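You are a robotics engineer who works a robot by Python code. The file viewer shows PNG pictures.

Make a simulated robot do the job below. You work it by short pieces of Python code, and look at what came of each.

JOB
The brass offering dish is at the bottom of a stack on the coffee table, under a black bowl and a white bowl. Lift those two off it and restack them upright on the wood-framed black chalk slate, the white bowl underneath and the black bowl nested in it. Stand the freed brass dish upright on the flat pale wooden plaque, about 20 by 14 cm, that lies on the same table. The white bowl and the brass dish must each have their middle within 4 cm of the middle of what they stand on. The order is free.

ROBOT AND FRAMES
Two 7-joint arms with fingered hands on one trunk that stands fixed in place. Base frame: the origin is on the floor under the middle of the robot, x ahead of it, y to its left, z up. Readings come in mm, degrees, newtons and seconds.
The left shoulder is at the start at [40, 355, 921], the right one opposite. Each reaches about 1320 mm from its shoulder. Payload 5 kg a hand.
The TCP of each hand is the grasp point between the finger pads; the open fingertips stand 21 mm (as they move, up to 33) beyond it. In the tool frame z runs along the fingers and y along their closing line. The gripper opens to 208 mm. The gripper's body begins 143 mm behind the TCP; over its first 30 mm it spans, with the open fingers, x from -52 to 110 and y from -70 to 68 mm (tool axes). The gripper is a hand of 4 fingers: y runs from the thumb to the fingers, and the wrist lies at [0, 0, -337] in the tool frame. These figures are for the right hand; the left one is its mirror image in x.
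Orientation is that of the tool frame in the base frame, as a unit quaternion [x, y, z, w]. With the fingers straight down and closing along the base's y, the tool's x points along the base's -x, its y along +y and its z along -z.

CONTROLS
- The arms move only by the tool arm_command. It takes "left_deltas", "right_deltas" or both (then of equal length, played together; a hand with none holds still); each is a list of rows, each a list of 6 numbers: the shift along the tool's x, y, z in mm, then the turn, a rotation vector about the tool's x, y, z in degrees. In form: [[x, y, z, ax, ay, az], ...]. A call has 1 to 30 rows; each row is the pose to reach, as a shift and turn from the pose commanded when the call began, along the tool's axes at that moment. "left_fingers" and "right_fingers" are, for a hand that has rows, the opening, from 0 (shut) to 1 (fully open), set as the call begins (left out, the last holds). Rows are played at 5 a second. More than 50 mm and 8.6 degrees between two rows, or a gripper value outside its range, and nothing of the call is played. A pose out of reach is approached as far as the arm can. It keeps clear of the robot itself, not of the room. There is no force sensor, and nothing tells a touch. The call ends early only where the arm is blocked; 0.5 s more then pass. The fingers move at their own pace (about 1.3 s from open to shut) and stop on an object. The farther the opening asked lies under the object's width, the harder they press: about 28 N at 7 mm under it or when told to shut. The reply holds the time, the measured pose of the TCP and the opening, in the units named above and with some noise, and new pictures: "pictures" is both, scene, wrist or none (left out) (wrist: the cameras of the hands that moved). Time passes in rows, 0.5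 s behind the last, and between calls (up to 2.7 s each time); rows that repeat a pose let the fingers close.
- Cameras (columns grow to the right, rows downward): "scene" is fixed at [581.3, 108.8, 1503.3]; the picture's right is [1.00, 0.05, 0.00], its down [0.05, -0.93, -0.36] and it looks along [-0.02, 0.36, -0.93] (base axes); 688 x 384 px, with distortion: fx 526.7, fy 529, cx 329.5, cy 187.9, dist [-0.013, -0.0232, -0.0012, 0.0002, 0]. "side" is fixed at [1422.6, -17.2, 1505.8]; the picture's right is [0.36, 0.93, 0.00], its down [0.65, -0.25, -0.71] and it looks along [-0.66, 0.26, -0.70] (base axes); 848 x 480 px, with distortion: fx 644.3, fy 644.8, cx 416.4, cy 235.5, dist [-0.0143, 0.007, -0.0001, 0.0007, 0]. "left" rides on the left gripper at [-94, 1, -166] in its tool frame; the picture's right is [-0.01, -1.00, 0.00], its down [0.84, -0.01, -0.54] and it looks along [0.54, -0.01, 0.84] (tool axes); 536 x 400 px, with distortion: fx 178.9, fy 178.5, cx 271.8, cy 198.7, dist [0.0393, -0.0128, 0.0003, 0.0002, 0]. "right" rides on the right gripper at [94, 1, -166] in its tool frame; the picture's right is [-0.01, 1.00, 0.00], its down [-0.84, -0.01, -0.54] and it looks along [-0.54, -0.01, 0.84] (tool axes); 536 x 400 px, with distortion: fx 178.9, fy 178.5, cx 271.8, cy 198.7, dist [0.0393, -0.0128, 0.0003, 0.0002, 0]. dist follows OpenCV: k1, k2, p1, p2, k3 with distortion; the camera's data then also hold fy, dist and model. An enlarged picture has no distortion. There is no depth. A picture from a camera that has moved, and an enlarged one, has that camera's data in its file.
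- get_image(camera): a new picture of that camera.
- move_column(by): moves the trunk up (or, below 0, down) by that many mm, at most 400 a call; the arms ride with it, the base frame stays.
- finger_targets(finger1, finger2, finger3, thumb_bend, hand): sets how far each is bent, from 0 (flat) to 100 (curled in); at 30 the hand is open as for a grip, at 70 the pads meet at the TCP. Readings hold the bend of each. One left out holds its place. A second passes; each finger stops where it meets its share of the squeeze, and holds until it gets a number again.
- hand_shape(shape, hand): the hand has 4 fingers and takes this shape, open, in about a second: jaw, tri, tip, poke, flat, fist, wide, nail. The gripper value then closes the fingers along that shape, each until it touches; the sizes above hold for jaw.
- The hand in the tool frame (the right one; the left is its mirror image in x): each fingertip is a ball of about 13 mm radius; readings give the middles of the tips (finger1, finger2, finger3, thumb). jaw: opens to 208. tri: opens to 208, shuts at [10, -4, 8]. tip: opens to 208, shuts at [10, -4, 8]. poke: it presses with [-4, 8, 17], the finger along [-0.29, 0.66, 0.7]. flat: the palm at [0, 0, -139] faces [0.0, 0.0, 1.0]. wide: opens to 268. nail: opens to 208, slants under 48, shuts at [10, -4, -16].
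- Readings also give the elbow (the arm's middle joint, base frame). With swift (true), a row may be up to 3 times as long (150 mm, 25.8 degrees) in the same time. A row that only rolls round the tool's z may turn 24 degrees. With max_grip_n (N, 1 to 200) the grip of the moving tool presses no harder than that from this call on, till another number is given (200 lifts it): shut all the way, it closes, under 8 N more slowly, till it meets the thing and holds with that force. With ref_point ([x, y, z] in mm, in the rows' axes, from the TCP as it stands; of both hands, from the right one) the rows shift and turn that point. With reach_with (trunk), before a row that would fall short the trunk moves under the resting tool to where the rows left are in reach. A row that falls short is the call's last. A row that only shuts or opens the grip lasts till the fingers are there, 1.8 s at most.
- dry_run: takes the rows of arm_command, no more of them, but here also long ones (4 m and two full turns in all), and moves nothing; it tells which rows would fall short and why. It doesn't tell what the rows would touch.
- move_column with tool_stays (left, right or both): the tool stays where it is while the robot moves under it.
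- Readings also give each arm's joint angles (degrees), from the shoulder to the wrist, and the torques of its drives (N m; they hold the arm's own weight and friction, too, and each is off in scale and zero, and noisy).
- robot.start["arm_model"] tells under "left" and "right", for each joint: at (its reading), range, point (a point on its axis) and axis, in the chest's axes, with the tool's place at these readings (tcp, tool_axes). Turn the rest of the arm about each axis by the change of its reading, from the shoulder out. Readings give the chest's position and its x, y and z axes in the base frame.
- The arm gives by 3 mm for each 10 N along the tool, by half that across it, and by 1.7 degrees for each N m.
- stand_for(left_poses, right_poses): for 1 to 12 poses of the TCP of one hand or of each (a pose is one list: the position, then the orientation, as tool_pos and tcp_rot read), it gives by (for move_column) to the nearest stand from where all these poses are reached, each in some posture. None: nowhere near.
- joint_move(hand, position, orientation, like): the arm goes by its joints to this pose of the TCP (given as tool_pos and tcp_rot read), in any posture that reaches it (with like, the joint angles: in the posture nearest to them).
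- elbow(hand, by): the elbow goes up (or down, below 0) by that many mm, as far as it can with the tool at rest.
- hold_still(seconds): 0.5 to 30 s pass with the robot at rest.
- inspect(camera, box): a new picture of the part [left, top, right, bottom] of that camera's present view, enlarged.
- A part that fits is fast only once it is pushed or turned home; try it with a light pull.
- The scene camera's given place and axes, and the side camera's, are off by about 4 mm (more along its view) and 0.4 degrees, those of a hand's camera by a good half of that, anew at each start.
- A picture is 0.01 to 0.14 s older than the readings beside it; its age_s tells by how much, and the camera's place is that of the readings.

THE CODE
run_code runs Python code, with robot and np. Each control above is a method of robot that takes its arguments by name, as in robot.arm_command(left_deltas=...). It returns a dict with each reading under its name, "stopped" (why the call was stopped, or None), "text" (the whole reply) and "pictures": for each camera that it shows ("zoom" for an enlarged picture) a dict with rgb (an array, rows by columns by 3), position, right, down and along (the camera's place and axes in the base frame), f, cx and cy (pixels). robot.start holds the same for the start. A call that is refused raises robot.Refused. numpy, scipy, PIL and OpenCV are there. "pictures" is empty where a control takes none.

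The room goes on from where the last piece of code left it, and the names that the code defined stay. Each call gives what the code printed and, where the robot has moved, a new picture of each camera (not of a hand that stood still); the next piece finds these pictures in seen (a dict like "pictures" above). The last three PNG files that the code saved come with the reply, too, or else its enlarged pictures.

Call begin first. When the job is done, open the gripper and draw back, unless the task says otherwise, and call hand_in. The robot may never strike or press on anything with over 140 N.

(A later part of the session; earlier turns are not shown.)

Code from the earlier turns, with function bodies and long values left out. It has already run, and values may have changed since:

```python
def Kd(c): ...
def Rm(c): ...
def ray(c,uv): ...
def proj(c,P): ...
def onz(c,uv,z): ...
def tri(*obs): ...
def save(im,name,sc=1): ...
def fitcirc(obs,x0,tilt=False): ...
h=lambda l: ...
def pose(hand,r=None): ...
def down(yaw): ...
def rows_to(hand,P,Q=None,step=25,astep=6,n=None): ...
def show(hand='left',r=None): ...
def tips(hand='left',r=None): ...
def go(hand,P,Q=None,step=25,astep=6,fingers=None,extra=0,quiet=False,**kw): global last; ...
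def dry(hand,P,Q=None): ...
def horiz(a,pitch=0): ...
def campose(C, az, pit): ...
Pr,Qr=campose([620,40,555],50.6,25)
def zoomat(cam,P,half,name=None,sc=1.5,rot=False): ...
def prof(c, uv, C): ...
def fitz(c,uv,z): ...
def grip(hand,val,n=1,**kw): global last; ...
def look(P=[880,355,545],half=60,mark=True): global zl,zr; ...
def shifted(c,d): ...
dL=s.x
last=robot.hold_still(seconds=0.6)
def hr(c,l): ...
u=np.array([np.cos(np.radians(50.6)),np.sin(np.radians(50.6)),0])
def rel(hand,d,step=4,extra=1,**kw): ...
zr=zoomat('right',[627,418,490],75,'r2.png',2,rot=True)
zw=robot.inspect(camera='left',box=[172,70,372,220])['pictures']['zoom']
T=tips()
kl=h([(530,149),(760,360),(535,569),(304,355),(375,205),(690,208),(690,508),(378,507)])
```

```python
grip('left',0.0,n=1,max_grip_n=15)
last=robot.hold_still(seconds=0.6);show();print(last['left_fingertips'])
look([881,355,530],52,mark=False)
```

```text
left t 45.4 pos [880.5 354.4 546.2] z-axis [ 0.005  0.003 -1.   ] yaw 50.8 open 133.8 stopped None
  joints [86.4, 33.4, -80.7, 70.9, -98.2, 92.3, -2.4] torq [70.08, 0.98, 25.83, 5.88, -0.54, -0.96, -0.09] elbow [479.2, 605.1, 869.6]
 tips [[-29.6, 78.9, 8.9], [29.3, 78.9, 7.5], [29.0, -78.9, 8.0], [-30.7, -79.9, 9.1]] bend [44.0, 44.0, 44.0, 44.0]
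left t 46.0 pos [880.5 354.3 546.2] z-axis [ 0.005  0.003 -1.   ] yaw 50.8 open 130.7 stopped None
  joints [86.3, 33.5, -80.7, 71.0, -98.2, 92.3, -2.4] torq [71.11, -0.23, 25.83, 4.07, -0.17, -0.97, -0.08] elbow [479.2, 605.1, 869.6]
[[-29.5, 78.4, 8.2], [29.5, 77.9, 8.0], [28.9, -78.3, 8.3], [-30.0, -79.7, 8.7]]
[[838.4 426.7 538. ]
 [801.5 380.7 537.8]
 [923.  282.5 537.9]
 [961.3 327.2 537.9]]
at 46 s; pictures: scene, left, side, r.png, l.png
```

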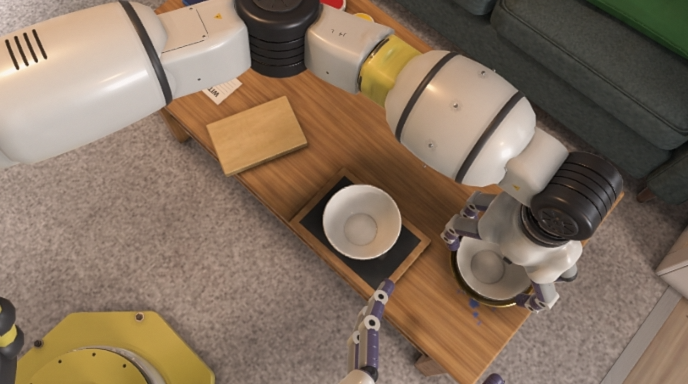

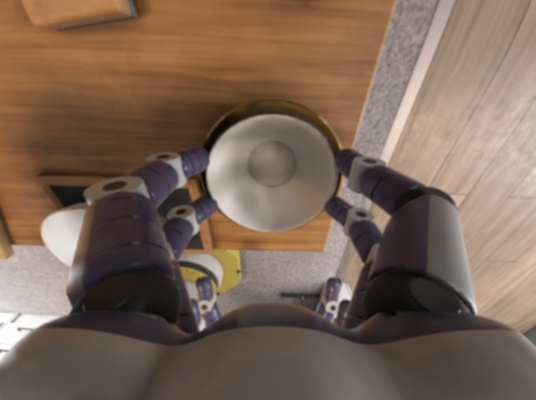

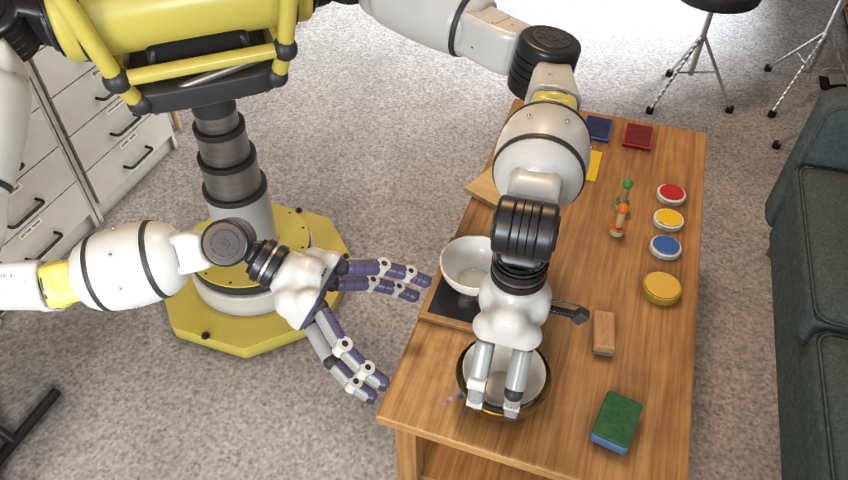

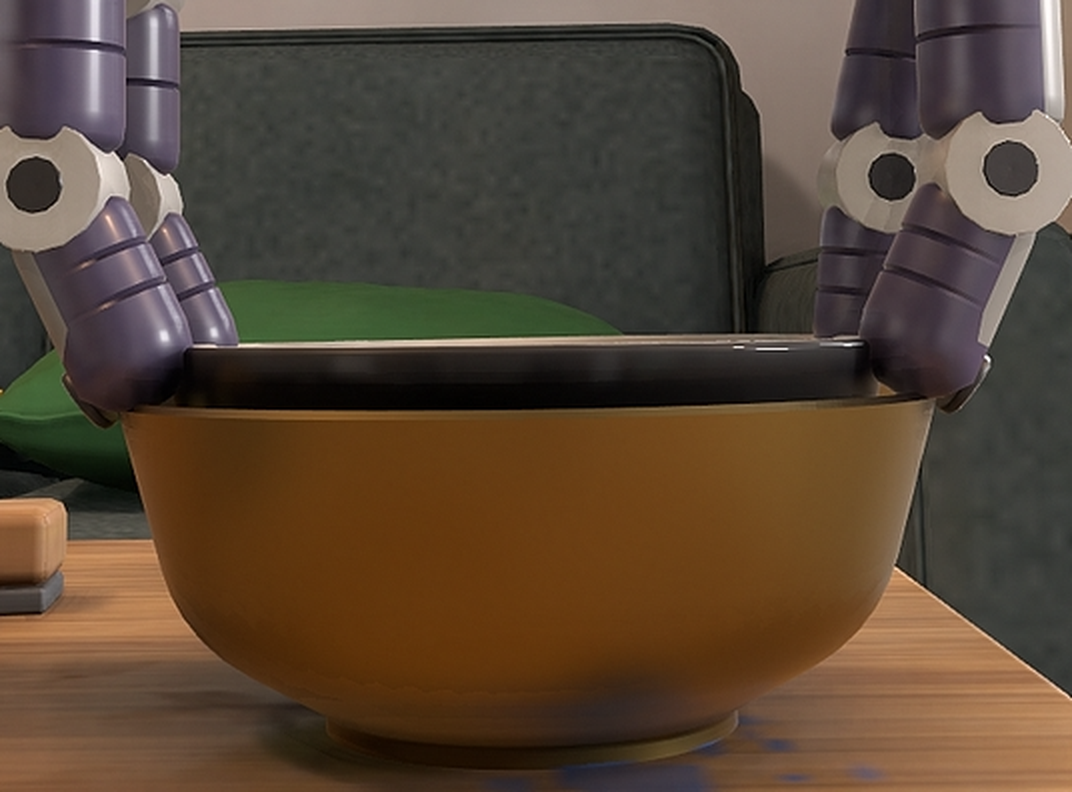

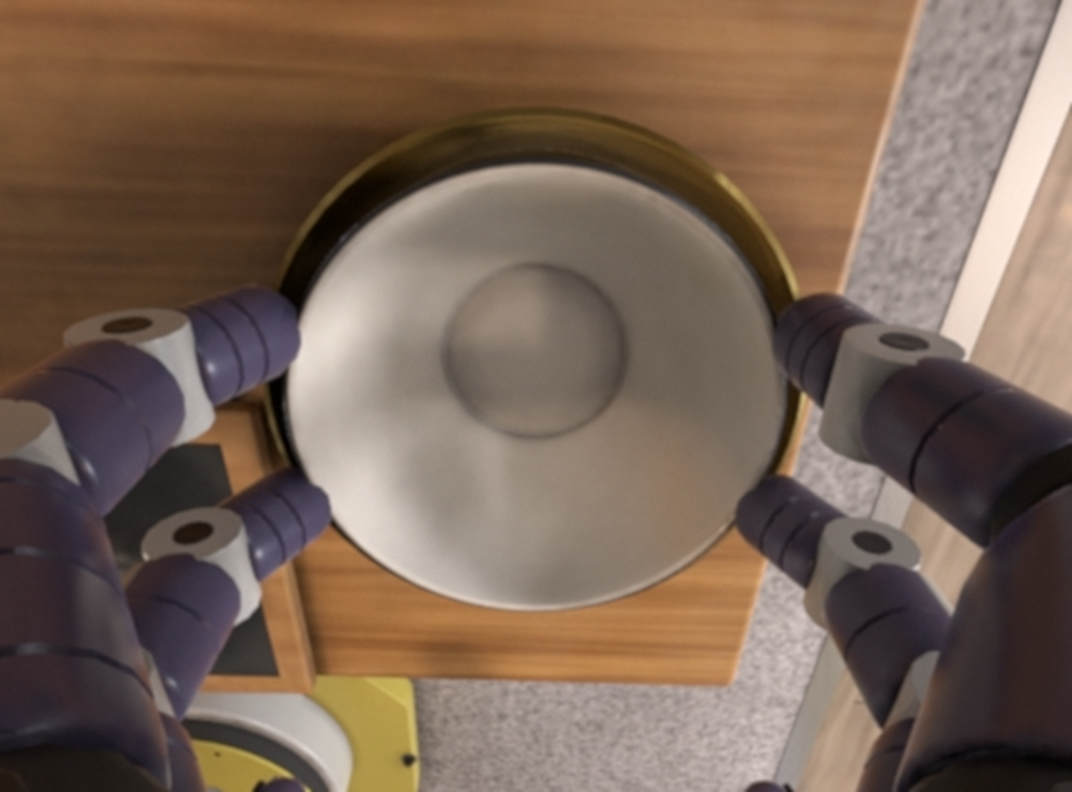

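```python
rel('left',[0,0,10],step=2)
print(last['left_fingertips'])
look([881,355,530],52,mark=False)
import shutil; shutil.copy('r.png','r0.png')
a0=zl['rgb'].copy()
last=robot.hold_still(seconds=4);show();print(last['left_fingertips'])
look([881,355,530],52,mark=False)
```

```text
left t 47.4 pos [882.  354.7 557.5] z-axis [ 0.007  0.003 -1.   ] yaw 50.8 open 130.6 stopped None
  joints [87.0, 33.5, -80.4, 70.9, -97.9, 93.0, -2.5] torq [72.08, 0.34, 26.75, 4.64, -0.25, -0.4, 0.17] elbow [483.1, 603.0, 876.2]
[[-29.0, 77.9, 9.4], [29.5, 78.4, 9.1], [29.1, -79.0, 8.8], [-30.0, -79.7, 8.7]]
[[840.  426.4 548. ]
 [802.7 381.4 547.9]
 [924.9 282.3 548.8]
 [962.8 327.6 549.3]]
left t 51.4 pos [882.1 355.4 556.9] z-axis [ 0.005  0.003 -1.   ] yaw 50.8 open 130.6 stopped None
  joints [87.0, 33.5, -80.4, 70.9, -97.9, 93.0, -2.5] torq [72.85, 1.2, 26.25, 5.08, -0.29, -0.43, -0.05] elbow [483.1, 603.0, 876.2]
[[-29.0, 77.9, 9.4], [29.5, 78.4, 9.1], [29.1, -79.0, 8.8], [-30.0, -79.7, 8.7]]
[[840.1 427.1 547.5]
 [802.7 382.1 547.4]
 [925.  283.  548.1]
 [962.9 328.3 548.6]]
at 51 s; pictures: scene, left, side, r0.png, r.png, l.png
```

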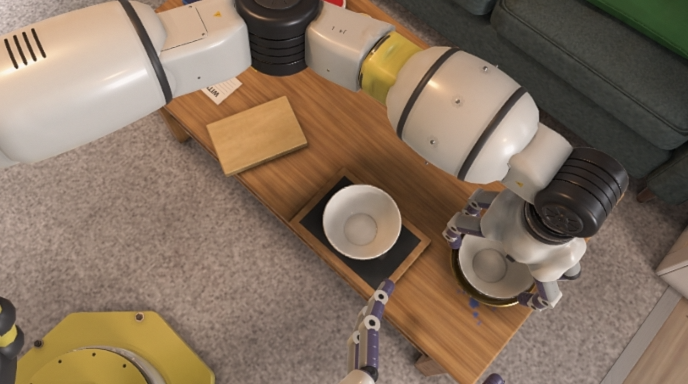

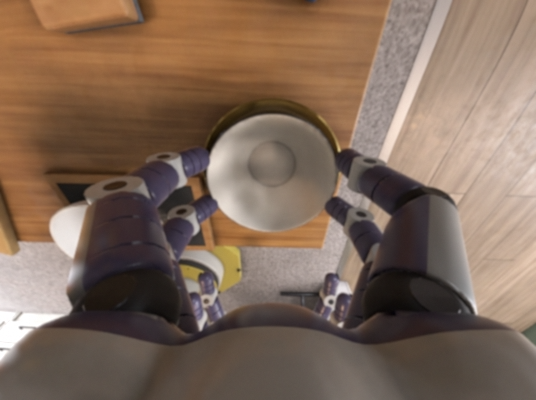

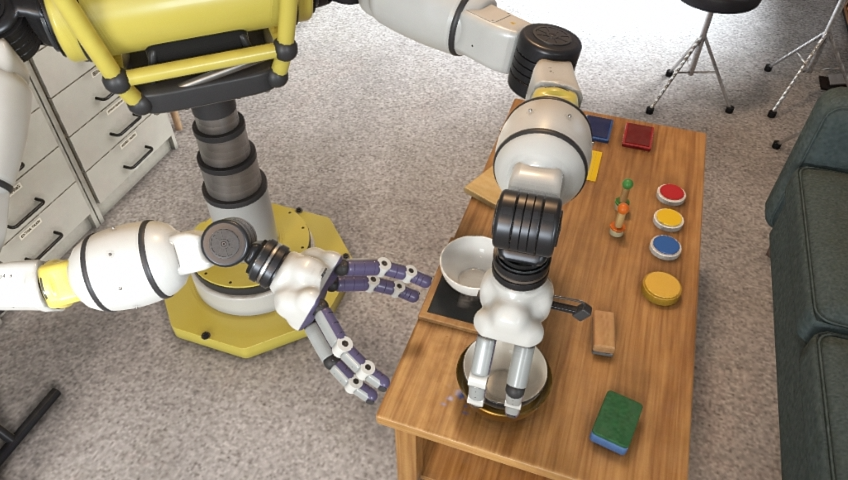

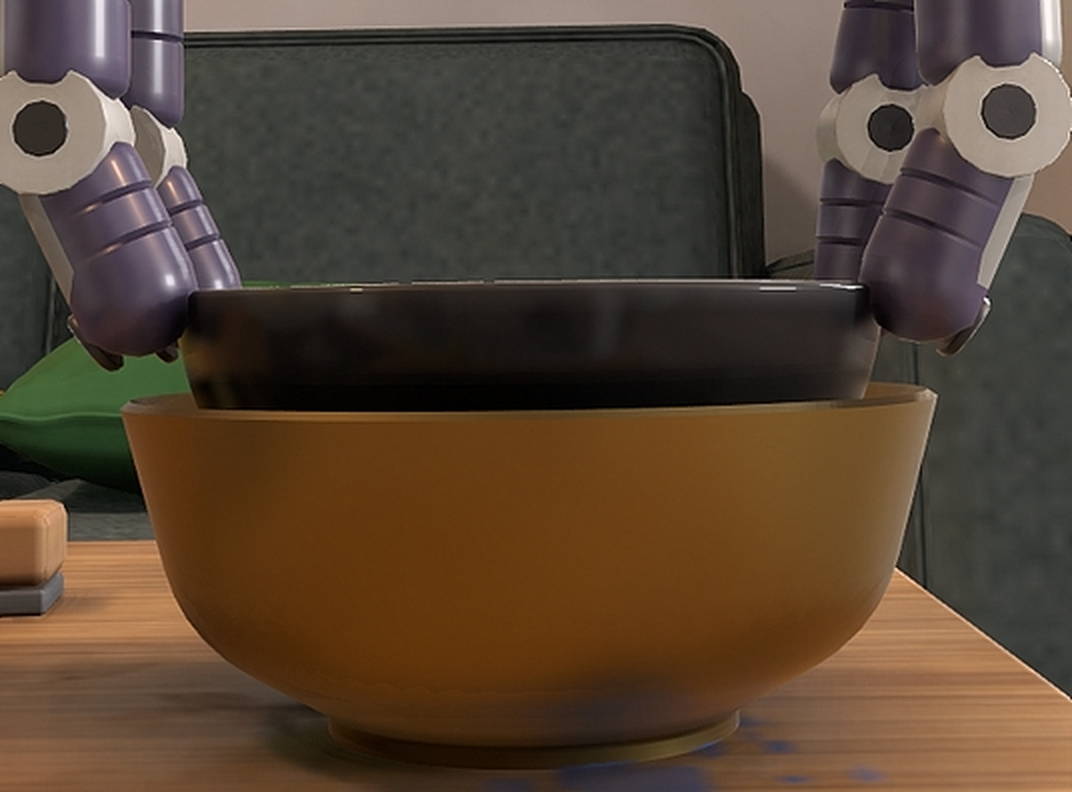

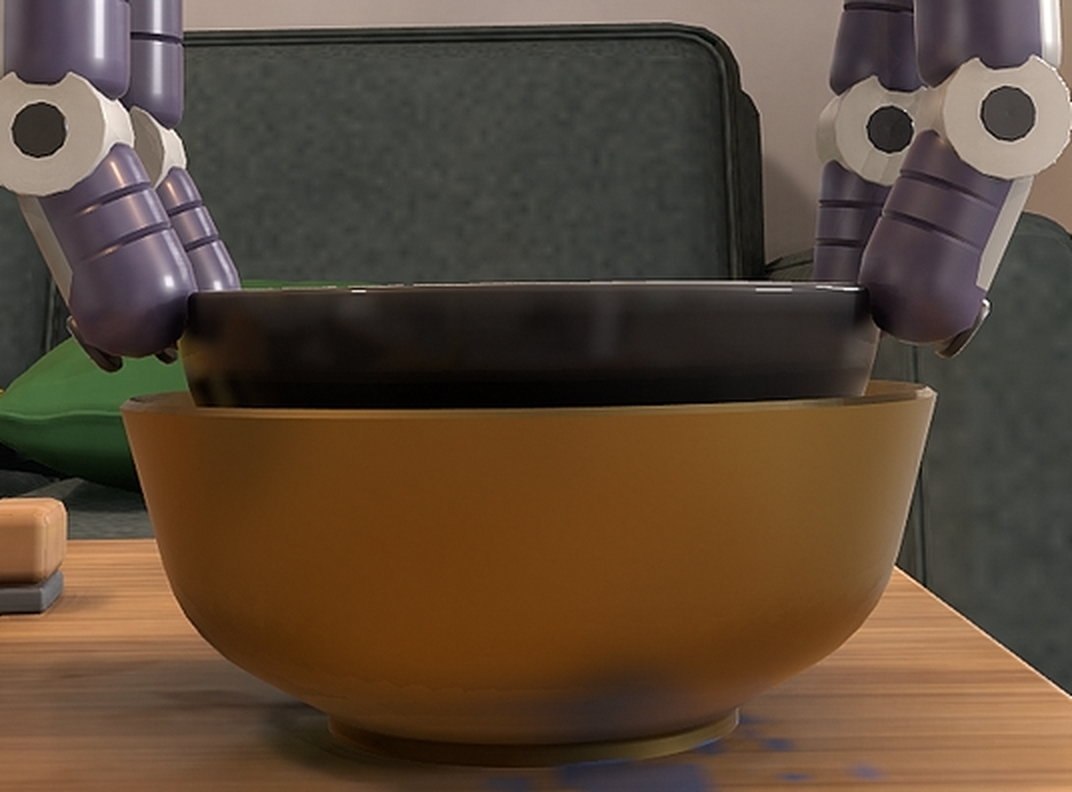

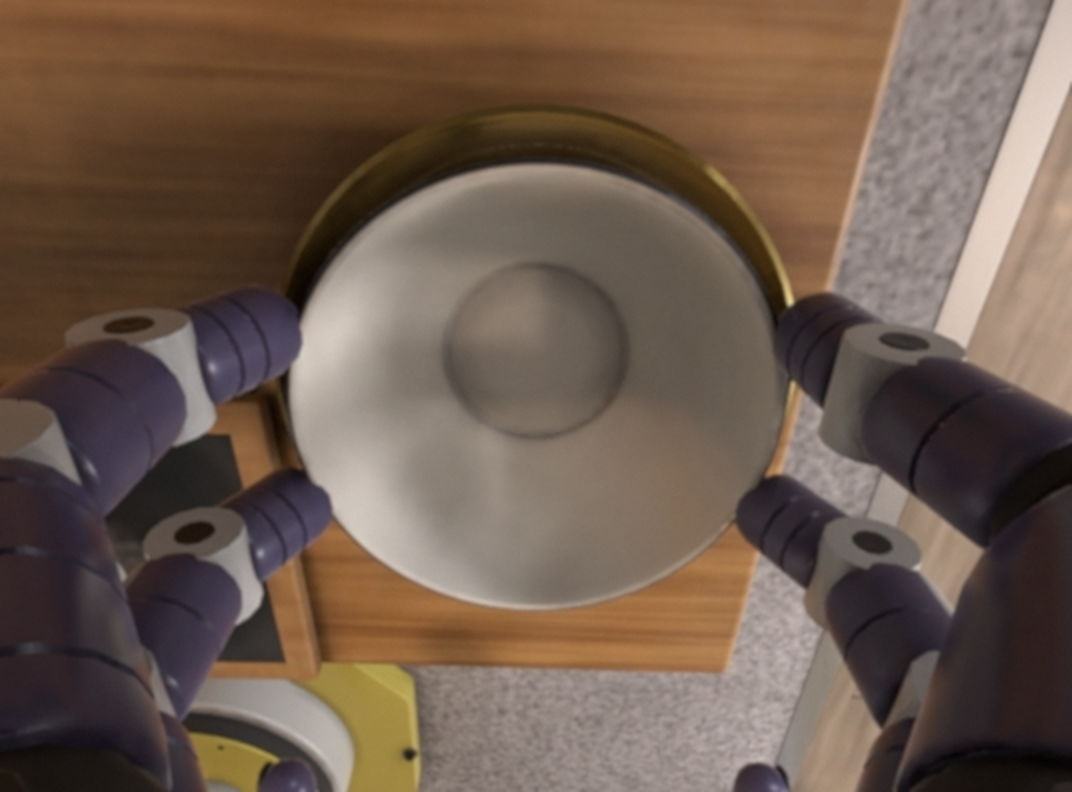

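```python
go('right',Pr-45*u,Qr,step=15)
go('left',[882,355,635],None,step=7,extra=1)
print(last['left_fingertips'])
look([881,355,575],52,mark=False)
wwl=h([(543,173),(798,420),(540,675),(280,422),(362,243),(722,247),(715,608),(362,605)])
print('white on slate',fitz(shifted(zw,dL),wwl,539))
print('slate',onz(shifted(zw,dL),h([(214,169),(876,186),(801,582),(268,571)]),472).mean(0))
```

```text
right t 52.8 pos [711.7 153.4 571.6] z-axis [ 0.575  0.702 -0.42 ] yaw 50.7 open 208.0 stopped None
  joints [58.4, 25.7, -76.8, 115.1, -162.8, 46.7, 136.4] torq [51.44, -1.14, 29.65, 9.84, -1.31, -3.21, 0.3] elbow [427.2, -545.3, 648.5]
left t 55.5 pos [881.3 355.9 636.8] z-axis [ 0.005  0.003 -1.   ] yaw 50.8 open 130.6 stopped None
  joints [91.5, 33.4, -78.8, 70.9, -95.8, 98.1, -2.3] torq [73.6, -0.7, 23.47, 4.69, -0.44, -0.67, -0.13] elbow [487.1, 602.9, 910.0]
[[-29.0, 77.9, 9.4], [29.5, 78.4, 9.1], [29.1, -79.0, 8.8], [-30.0, -79.7, 8.7]]
[[839.3 427.6 627.4]
 [801.9 382.6 627.3]
 [924.2 283.5 628. ]
 [962.1 328.8 628.5]]
white on slate (array([629.9, 419.3,  74.4]), array([-0.2,  0.3, -0.2,  0.6, -0.1, -0.2,  0.2, -0.4]))
slate [629.5176285  417.61239701 472.        ]
at 56 s; pictures: scene, right, left, side, r.png, l.png
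```

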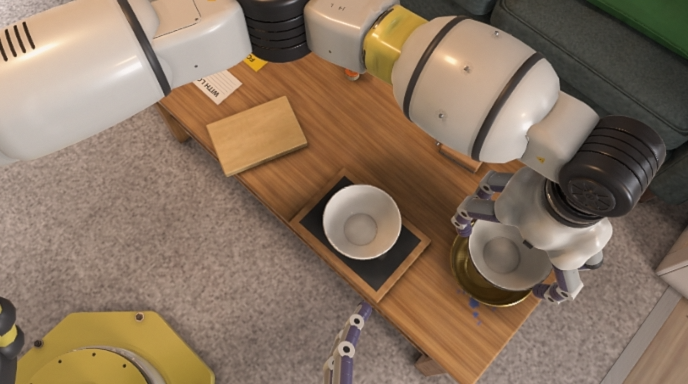

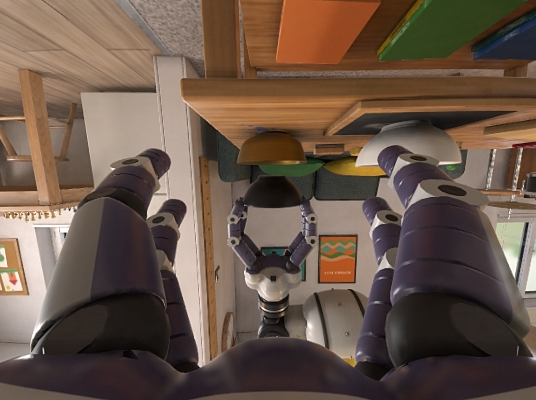

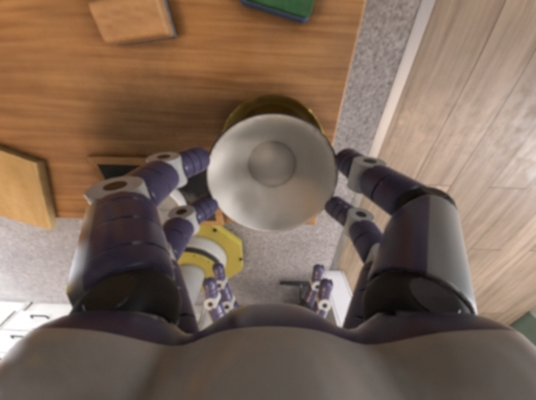

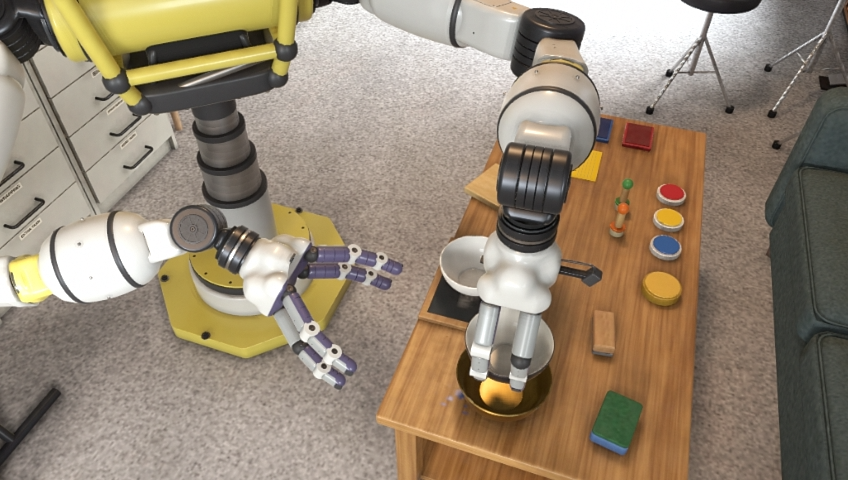

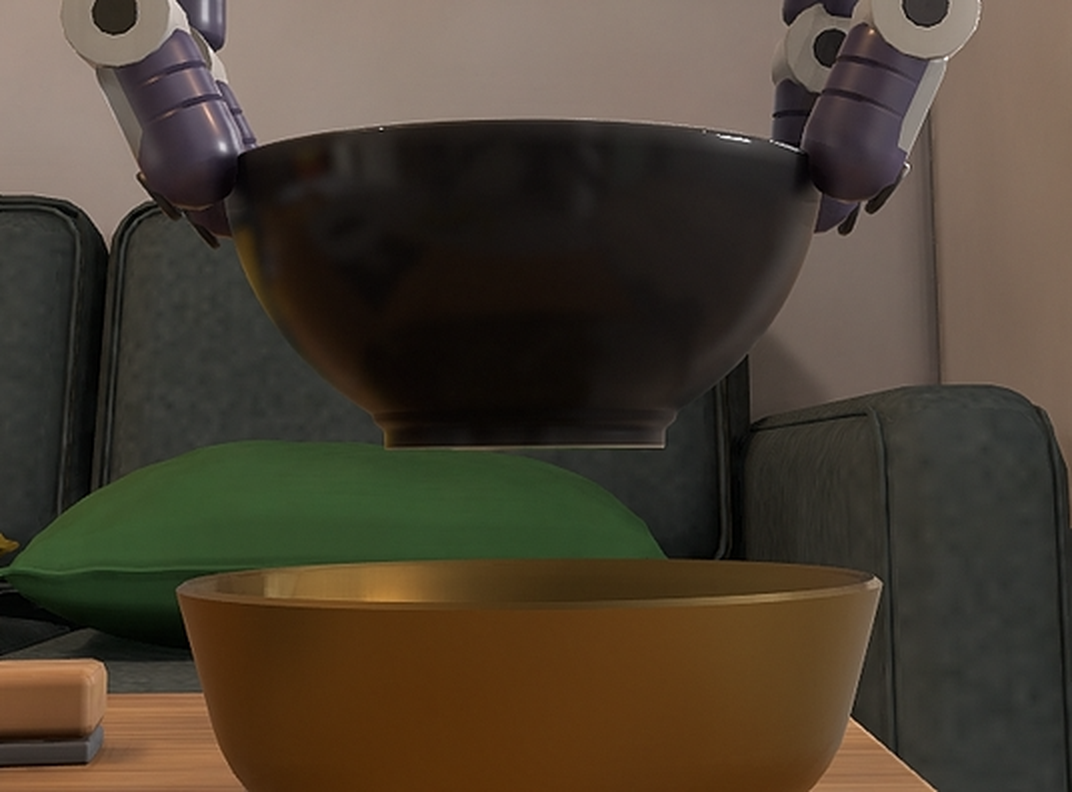

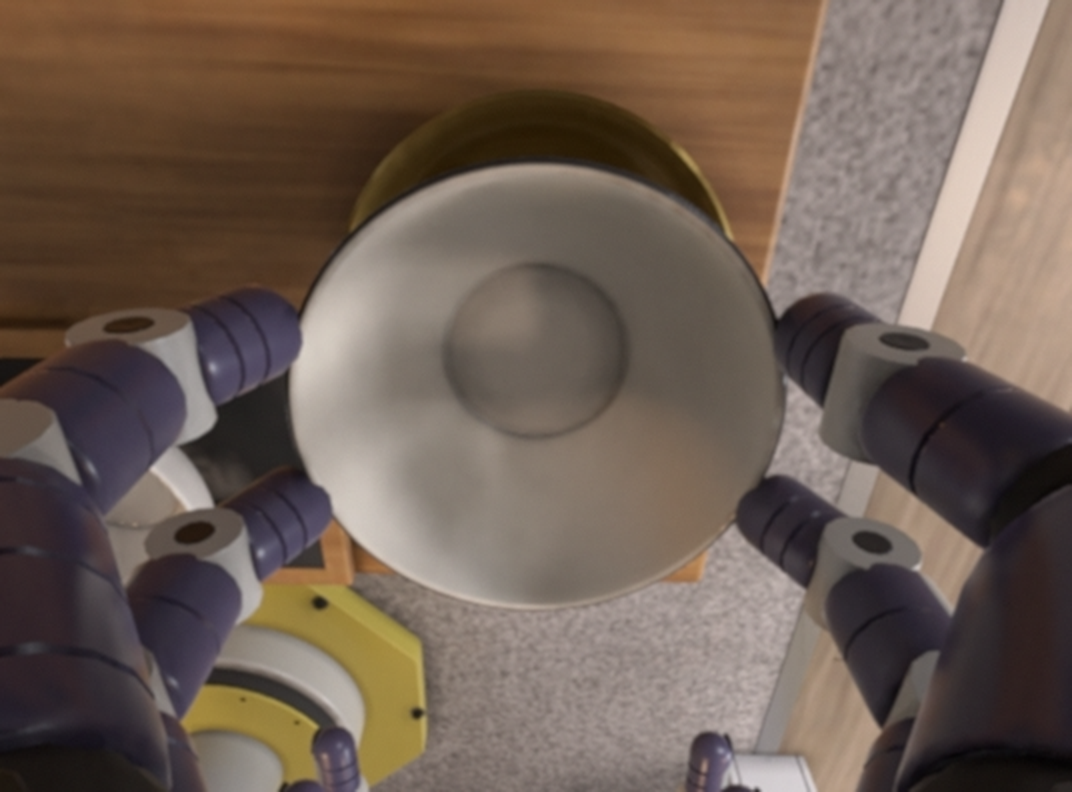

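```python
print(prof(zr,hr(zr,(385,446)),[882,355]),prof(zr,hr(zr,(665,446)),[882,355]))
go('left',[628,418,638],down(50.6),step=11,extra=1)
go('left',[627.5,418,590],down(50.6),step=7,extra=1)
look([628,418,540],80,mark=False)
zsd=zoomat('side',[628,418,540],80,'s.png',1.3)
```

```text
(36.9, 561.1) (-32.4, 560.4)
left t 61.0 pos [627.7 418.1 636.4] z-axis [-0.003 -0.004 -1.   ] yaw 50.6 open 130.7 stopped None
  joints [88.4, 59.6, -76.5, 114.3, -89.2, 98.6, 15.0] torq [51.61, 2.61, 27.51, 1.05, -0.16, -0.37, -0.21] elbow [329.5, 775.6, 903.0]
left t 62.9 pos [628.  419.8 588. ] z-axis [ 0.005 -0.002 -1.   ] yaw 50.6 open 130.7 stopped None
  joints [85.1, 59.9, -78.6, 114.9, -93.0, 94.7, 14.9] torq [52.69, 4.24, 27.87, 3.24, -0.27, -0.51, -0.07] elbow [325.9, 775.3, 888.7]
[[586.3 491.7 578.2]
 [548.8 446.8 578.4]
 [670.5 347.3 580.5]
 [708.7 392.3 579.8]]
at 63 s; pictures: scene, left, side, r.png, l.png, s.png
```

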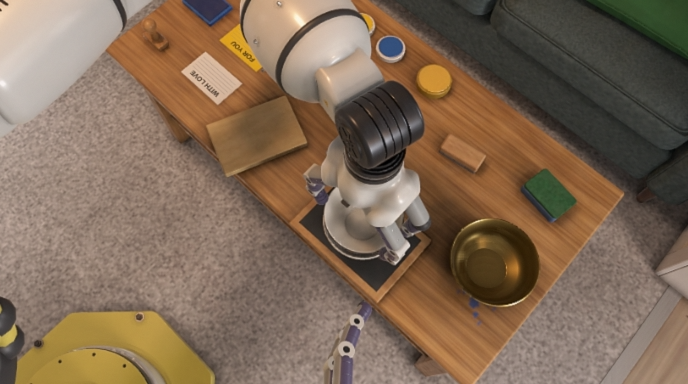

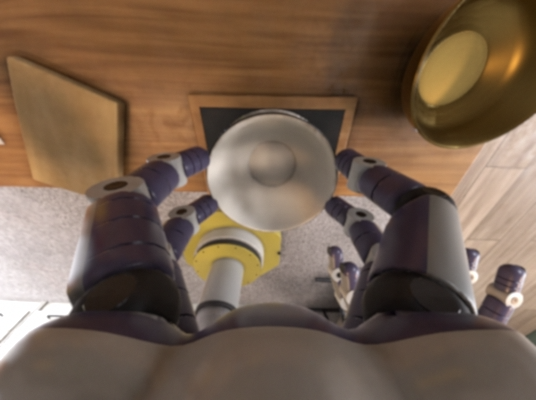

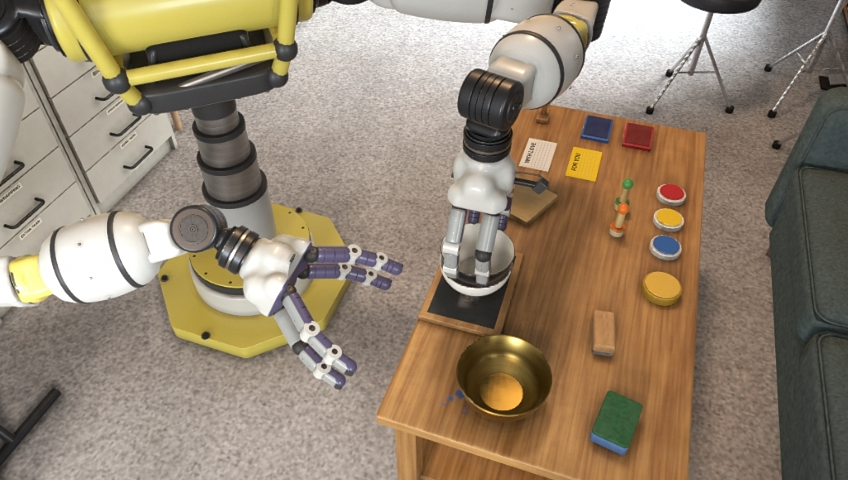

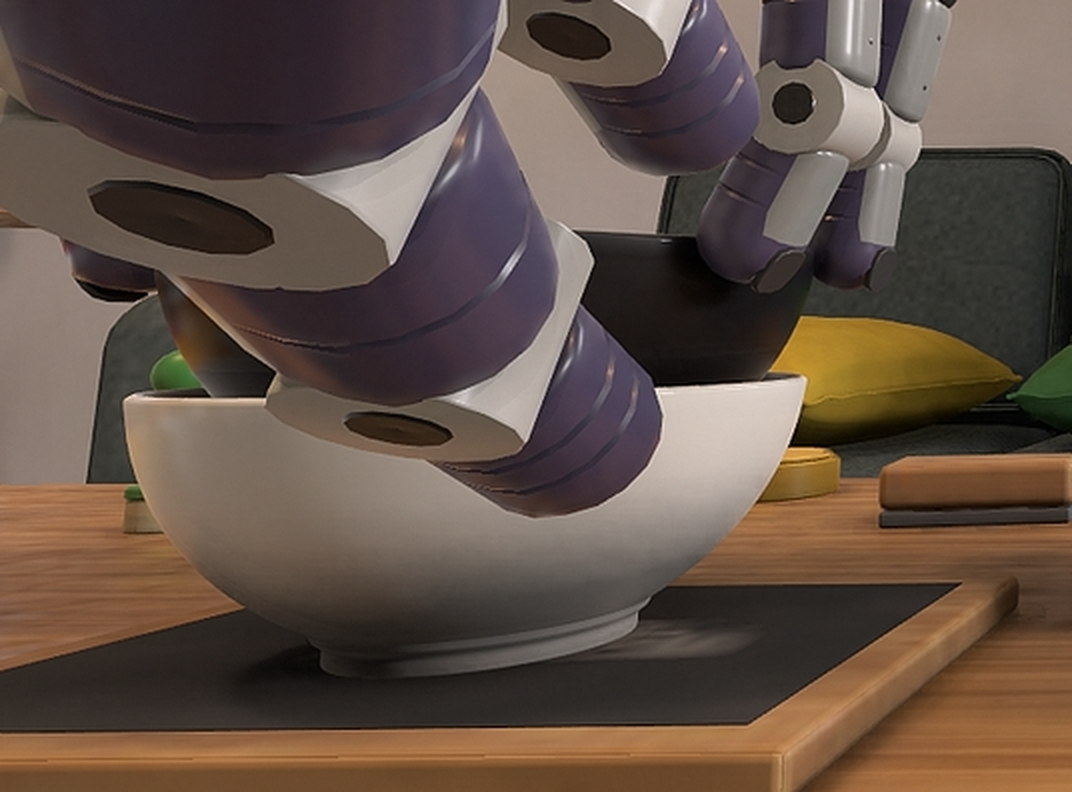

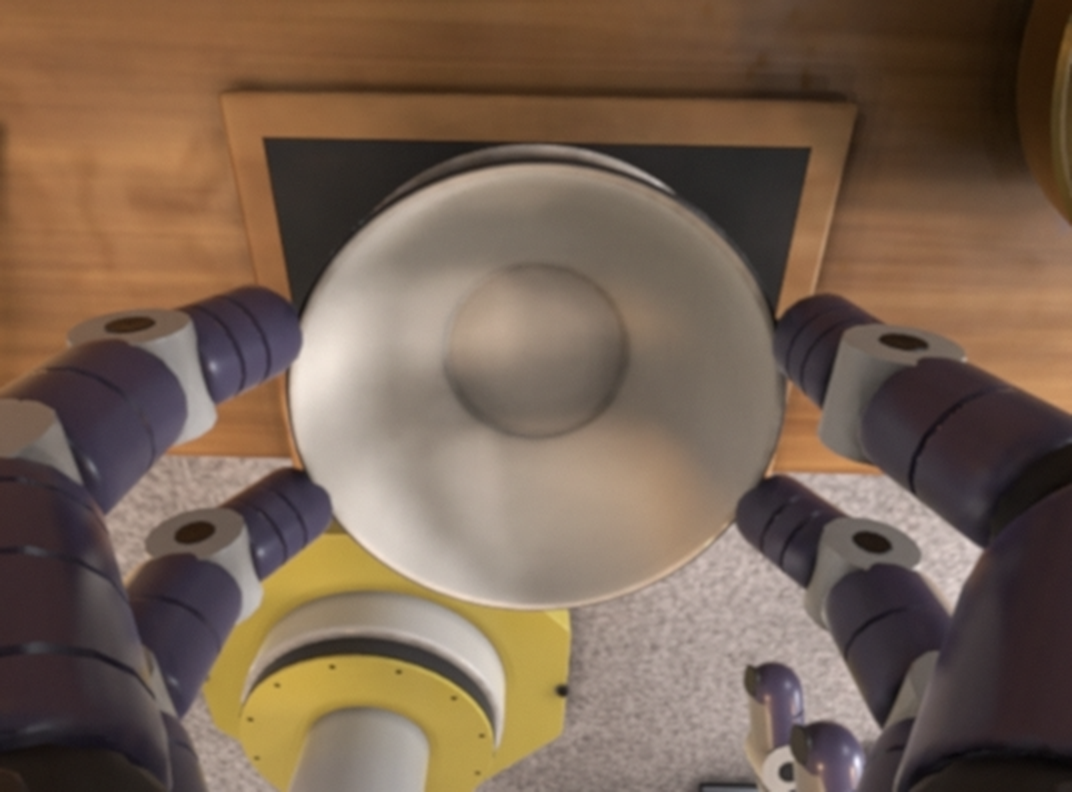

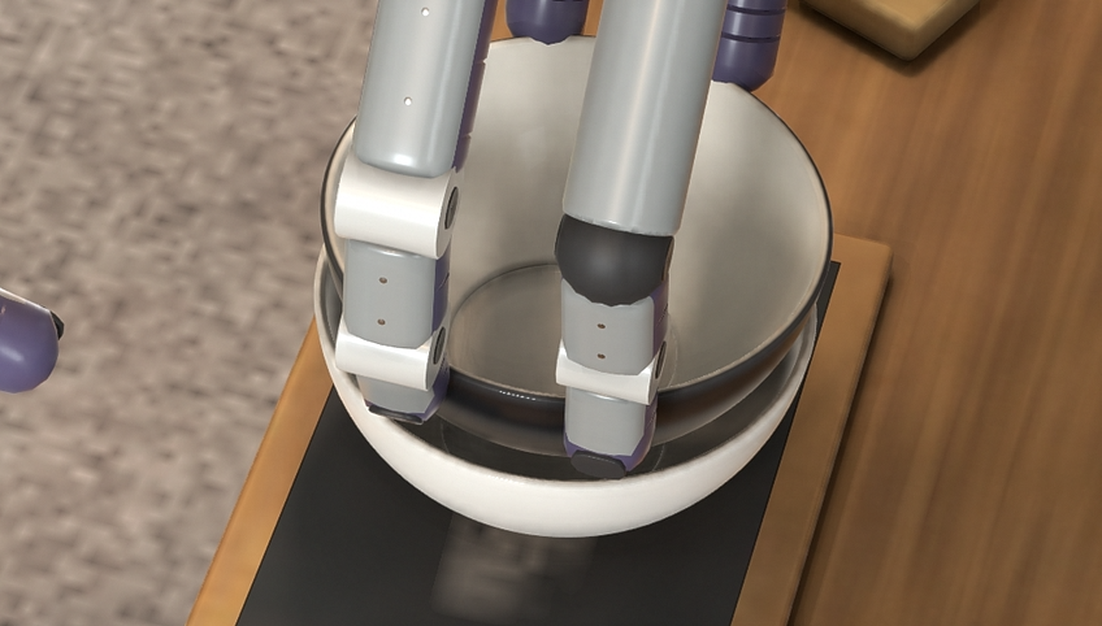

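```python
rel('left',[0,-1.3,-8],step=3)
for i in range(4):
    z0=pose('left')[0][2];t0=last['left_joint torques'][0]
    rel('left',[0,0,-2.5],step=1.3)
    if last['left_joint torques'][0]<48.5: break
look([628,418,540],80,mark=False)
```

```text
left t 64.1 pos [628.5 416.4 579.4] z-axis [ 0.005 -0.002 -1.   ] yaw 50.7 open 130.7 stopped None
  joints [84.6, 59.9, -78.8, 115.0, -93.5, 94.2, 15.0] torq [50.89, 3.98, 27.28, 3.6, -0.09, -0.41, -0.17] elbow [323.2, 778.0, 883.7]
left t 64.8 pos [628.6 416.3 578.3] z-axis [ 0.005 -0.002 -1.   ] yaw 50.7 open 130.7 stopped None
  joints [84.5, 59.8, -78.8, 115.0, -93.6, 94.1, 15.1] torq [51.29, 3.56, 28.1, 3.03, -0.23, -0.57, 0.03] elbow [323.7, 775.0, 881.5]
left t 65.6 pos [629.2 415.4 576.2] z-axis [ 0.005 -0.002 -1.   ] yaw 50.6 open 130.7 stopped None
  joints [84.3, 59.7, -78.9, 114.8, -93.8, 93.9, 15.0] torq [51.22, 4.19, 26.83, 3.16, -0.36, -0.65, -0.01] elbow [327.0, 774.9, 879.3]
left t 66.3 pos [628.  417.3 574.1] z-axis [ 0.006  0.001 -1.   ] yaw 50.6 open 130.7 stopped None
  joints [84.1, 59.8, -79.0, 115.0, -94.0, 93.8, 15.0] torq [49.68, 4.87, 25.76, 3.6, -0.49, -0.5, 0.0] elbow [319.7, 779.6, 880.9]
left t 66.9 pos [628.  417.2 573.7] z-axis [ 0.004 -0.    -1.   ] yaw 50.6 open 130.7 stopped None
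  joints [84.1, 59.7, -79.0, 114.9, -94.1, 93.9, 15.1] torq [45.91, 4.91, 24.87, 2.56, -0.65, -0.91, -0.15] elbow [326.5, 780.6, 882.1]
[[586.3 489.1 564.1]
 [548.8 444.2 564.2]
 [670.3 345.5 565.5]
 [708.7 389.7 565.4]]
at 67 s; pictures: scene, left, side, r.png, l.png
```

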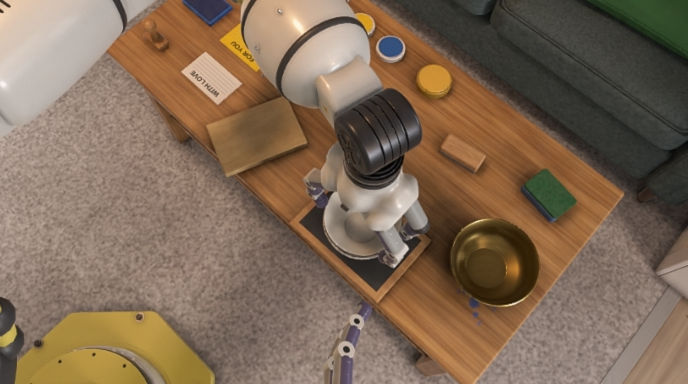

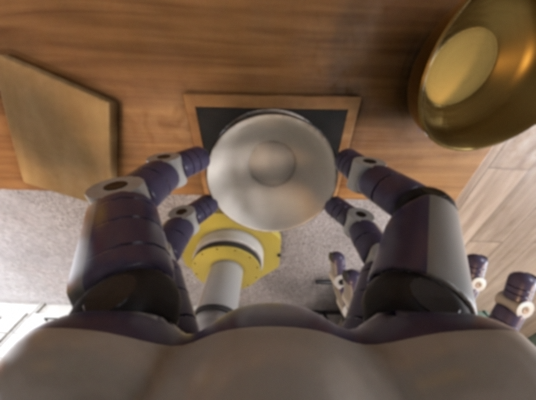

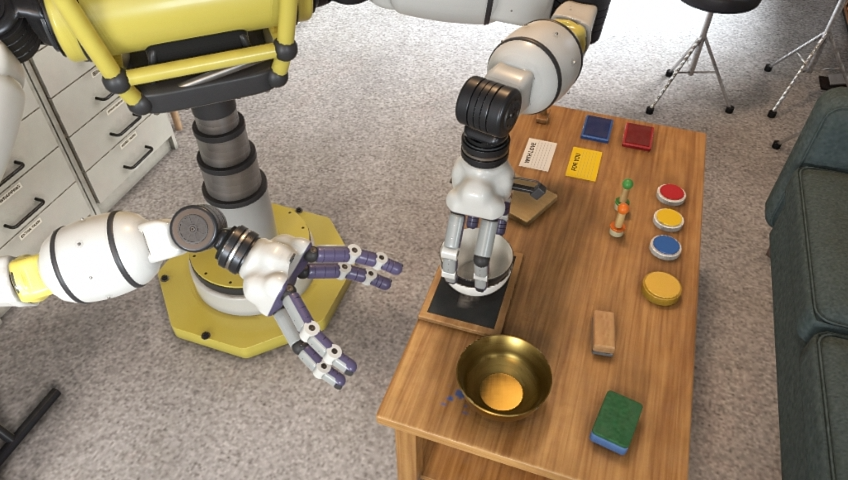

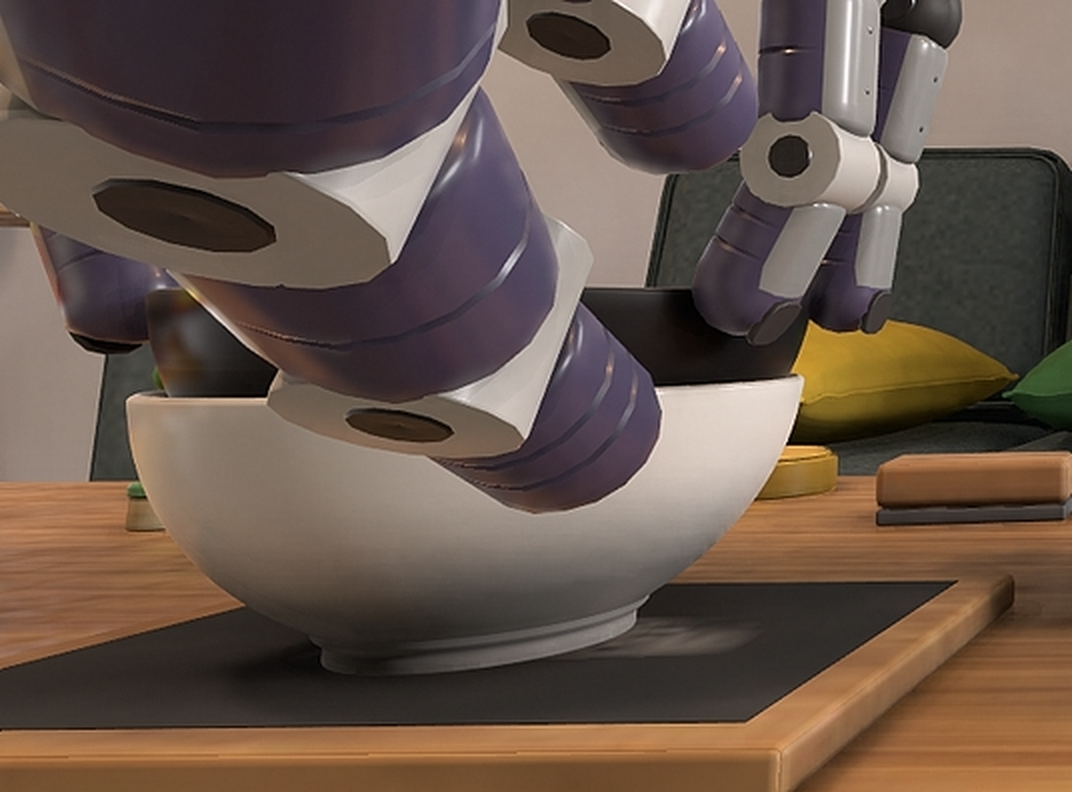

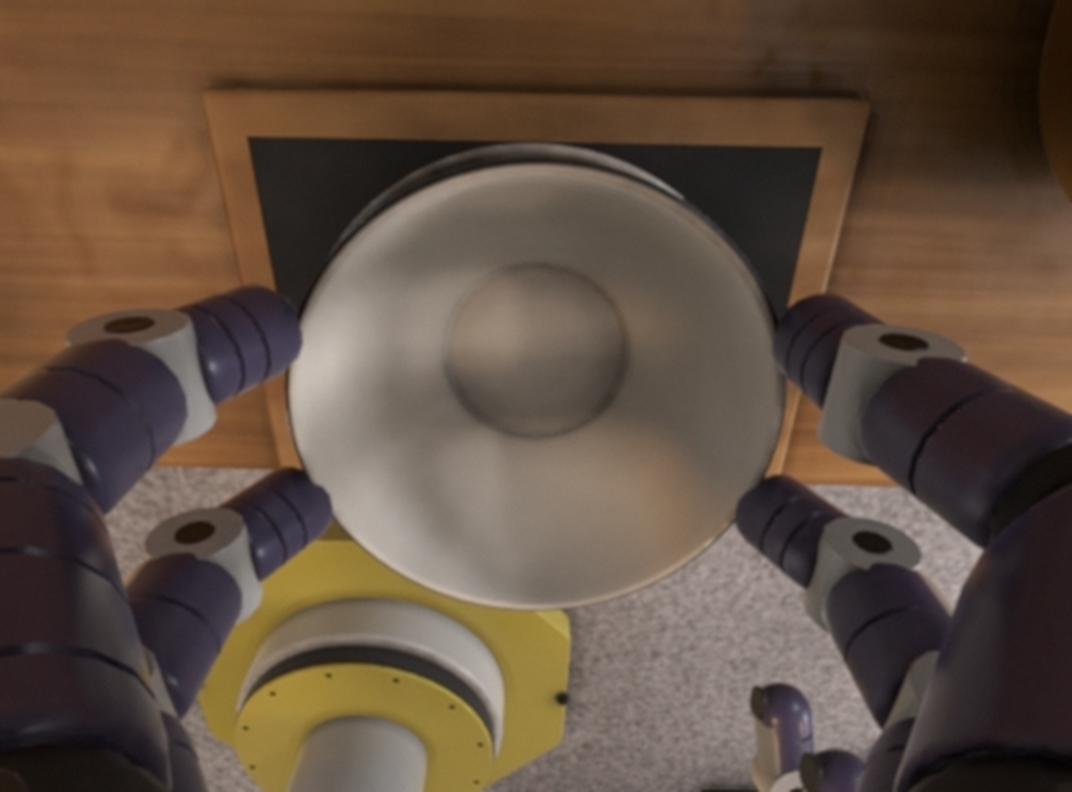

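```python
rel('left',[0,0,1.2],step=2,extra=0)
grip('left',0.85)
rel('left',[0,0,80],step=12)
zw2=robot.inspect(camera='left',box=[172,70,372,220])['pictures']['zoom']
save(zw2['rgb'],'w.png',2)
go('left',[881.5,355,650],down(50.6),step=25,fingers=0.95)
go('left',[881.5,355,560],down(50.6),step=15,extra=1)
look([881,355,510],60,mark=False)
dry('left',[397,623,690],down(50.6))
dry('left',[397,623,535],down(50.6))
```

```text
left t 67.3 pos [628.  417.2 573.9] z-axis [ 0.004 -0.    -1.   ] yaw 50.6 open 130.7 stopped None
  joints [84.1, 59.7, -79.0, 114.9, -94.1, 93.9, 15.1] torq [49.25, 3.27, 26.07, 4.66, -0.32, -0.51, 0.07] elbow [326.5, 780.6, 882.1]
left t 68.7 pos [628.8 416.2 573.8] z-axis [ 0.005 -0.002 -1.   ] yaw 50.6 open 177.4 stopped None
  joints [84.0, 59.8, -79.0, 114.9, -94.1, 93.7, 15.0] torq [49.99, 5.81, 26.33, 2.68, -0.28, -0.6, 0.1] elbow [322.8, 777.0, 879.0]
 tips [[-28.6, 101.1, 7.9], [28.6, 101.8, 9.0], [29.6, -101.6, 8.7], [-30.4, -101.0, 9.4]] bend [36.0, 36.0, 36.0, 36.0]
left t 70.6 pos [628.7 415.5 651.6] z-axis [ 0.008 -0.003 -1.   ] yaw 50.6 open 177.4 stopped None
  joints [90.1, 59.4, -76.7, 114.7, -88.3, 99.2, 15.7] torq [48.6, -0.92, 25.54, 1.4, -0.24, -0.56, -0.16] elbow [330.7, 776.8, 909.2]
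left t 73.3 pos [881.7 352.5 650.4] z-axis [-0.012  0.003 -1.   ] yaw 50.6 open 197.2 stopped None
  joints [92.7, 32.5, -79.0, 69.4, -94.7, 99.6, -3.0] torq [71.12, -0.85, 24.61, 2.21, 0.19, -0.52, -0.16] elbow [491.9, 597.1, 918.7]
left t 75.0 pos [882.4 358.  558. ] z-axis [ 0.001 -0.002 -1.   ] yaw 50.6 open 197.2 stopped None
  joints [87.1, 33.5, -80.4, 70.4, -97.5, 93.0, -3.3] torq [72.18, 1.97, 26.06, 4.31, -0.39, -0.85, -0.07] elbow [480.1, 604.3, 873.8]
[[815.1 450.7 550.4]
 [777.9 406.  548.5]
 [949.8 265.3 551.1]
 [988.3 309.1 549.9]]
every row is in reach
left fingertips at the last pose, as now bent (base frame): [[328.0, 715.0, 680.0], [291.0, 670.0, 679.0], [463.0, 529.0, 681.0], [501.0, 574.0, 680.0]]
every row is in reach
left fingertips at the last pose, as now bent (base frame): [[329.0, 715.0, 525.0], [292.0, 670.0, 524.0], [464.0, 530.0, 526.0], [502.0, 575.0, 525.0]]
at 75 s; pictures: scene, left, side, w.png, r.png, l.png
```

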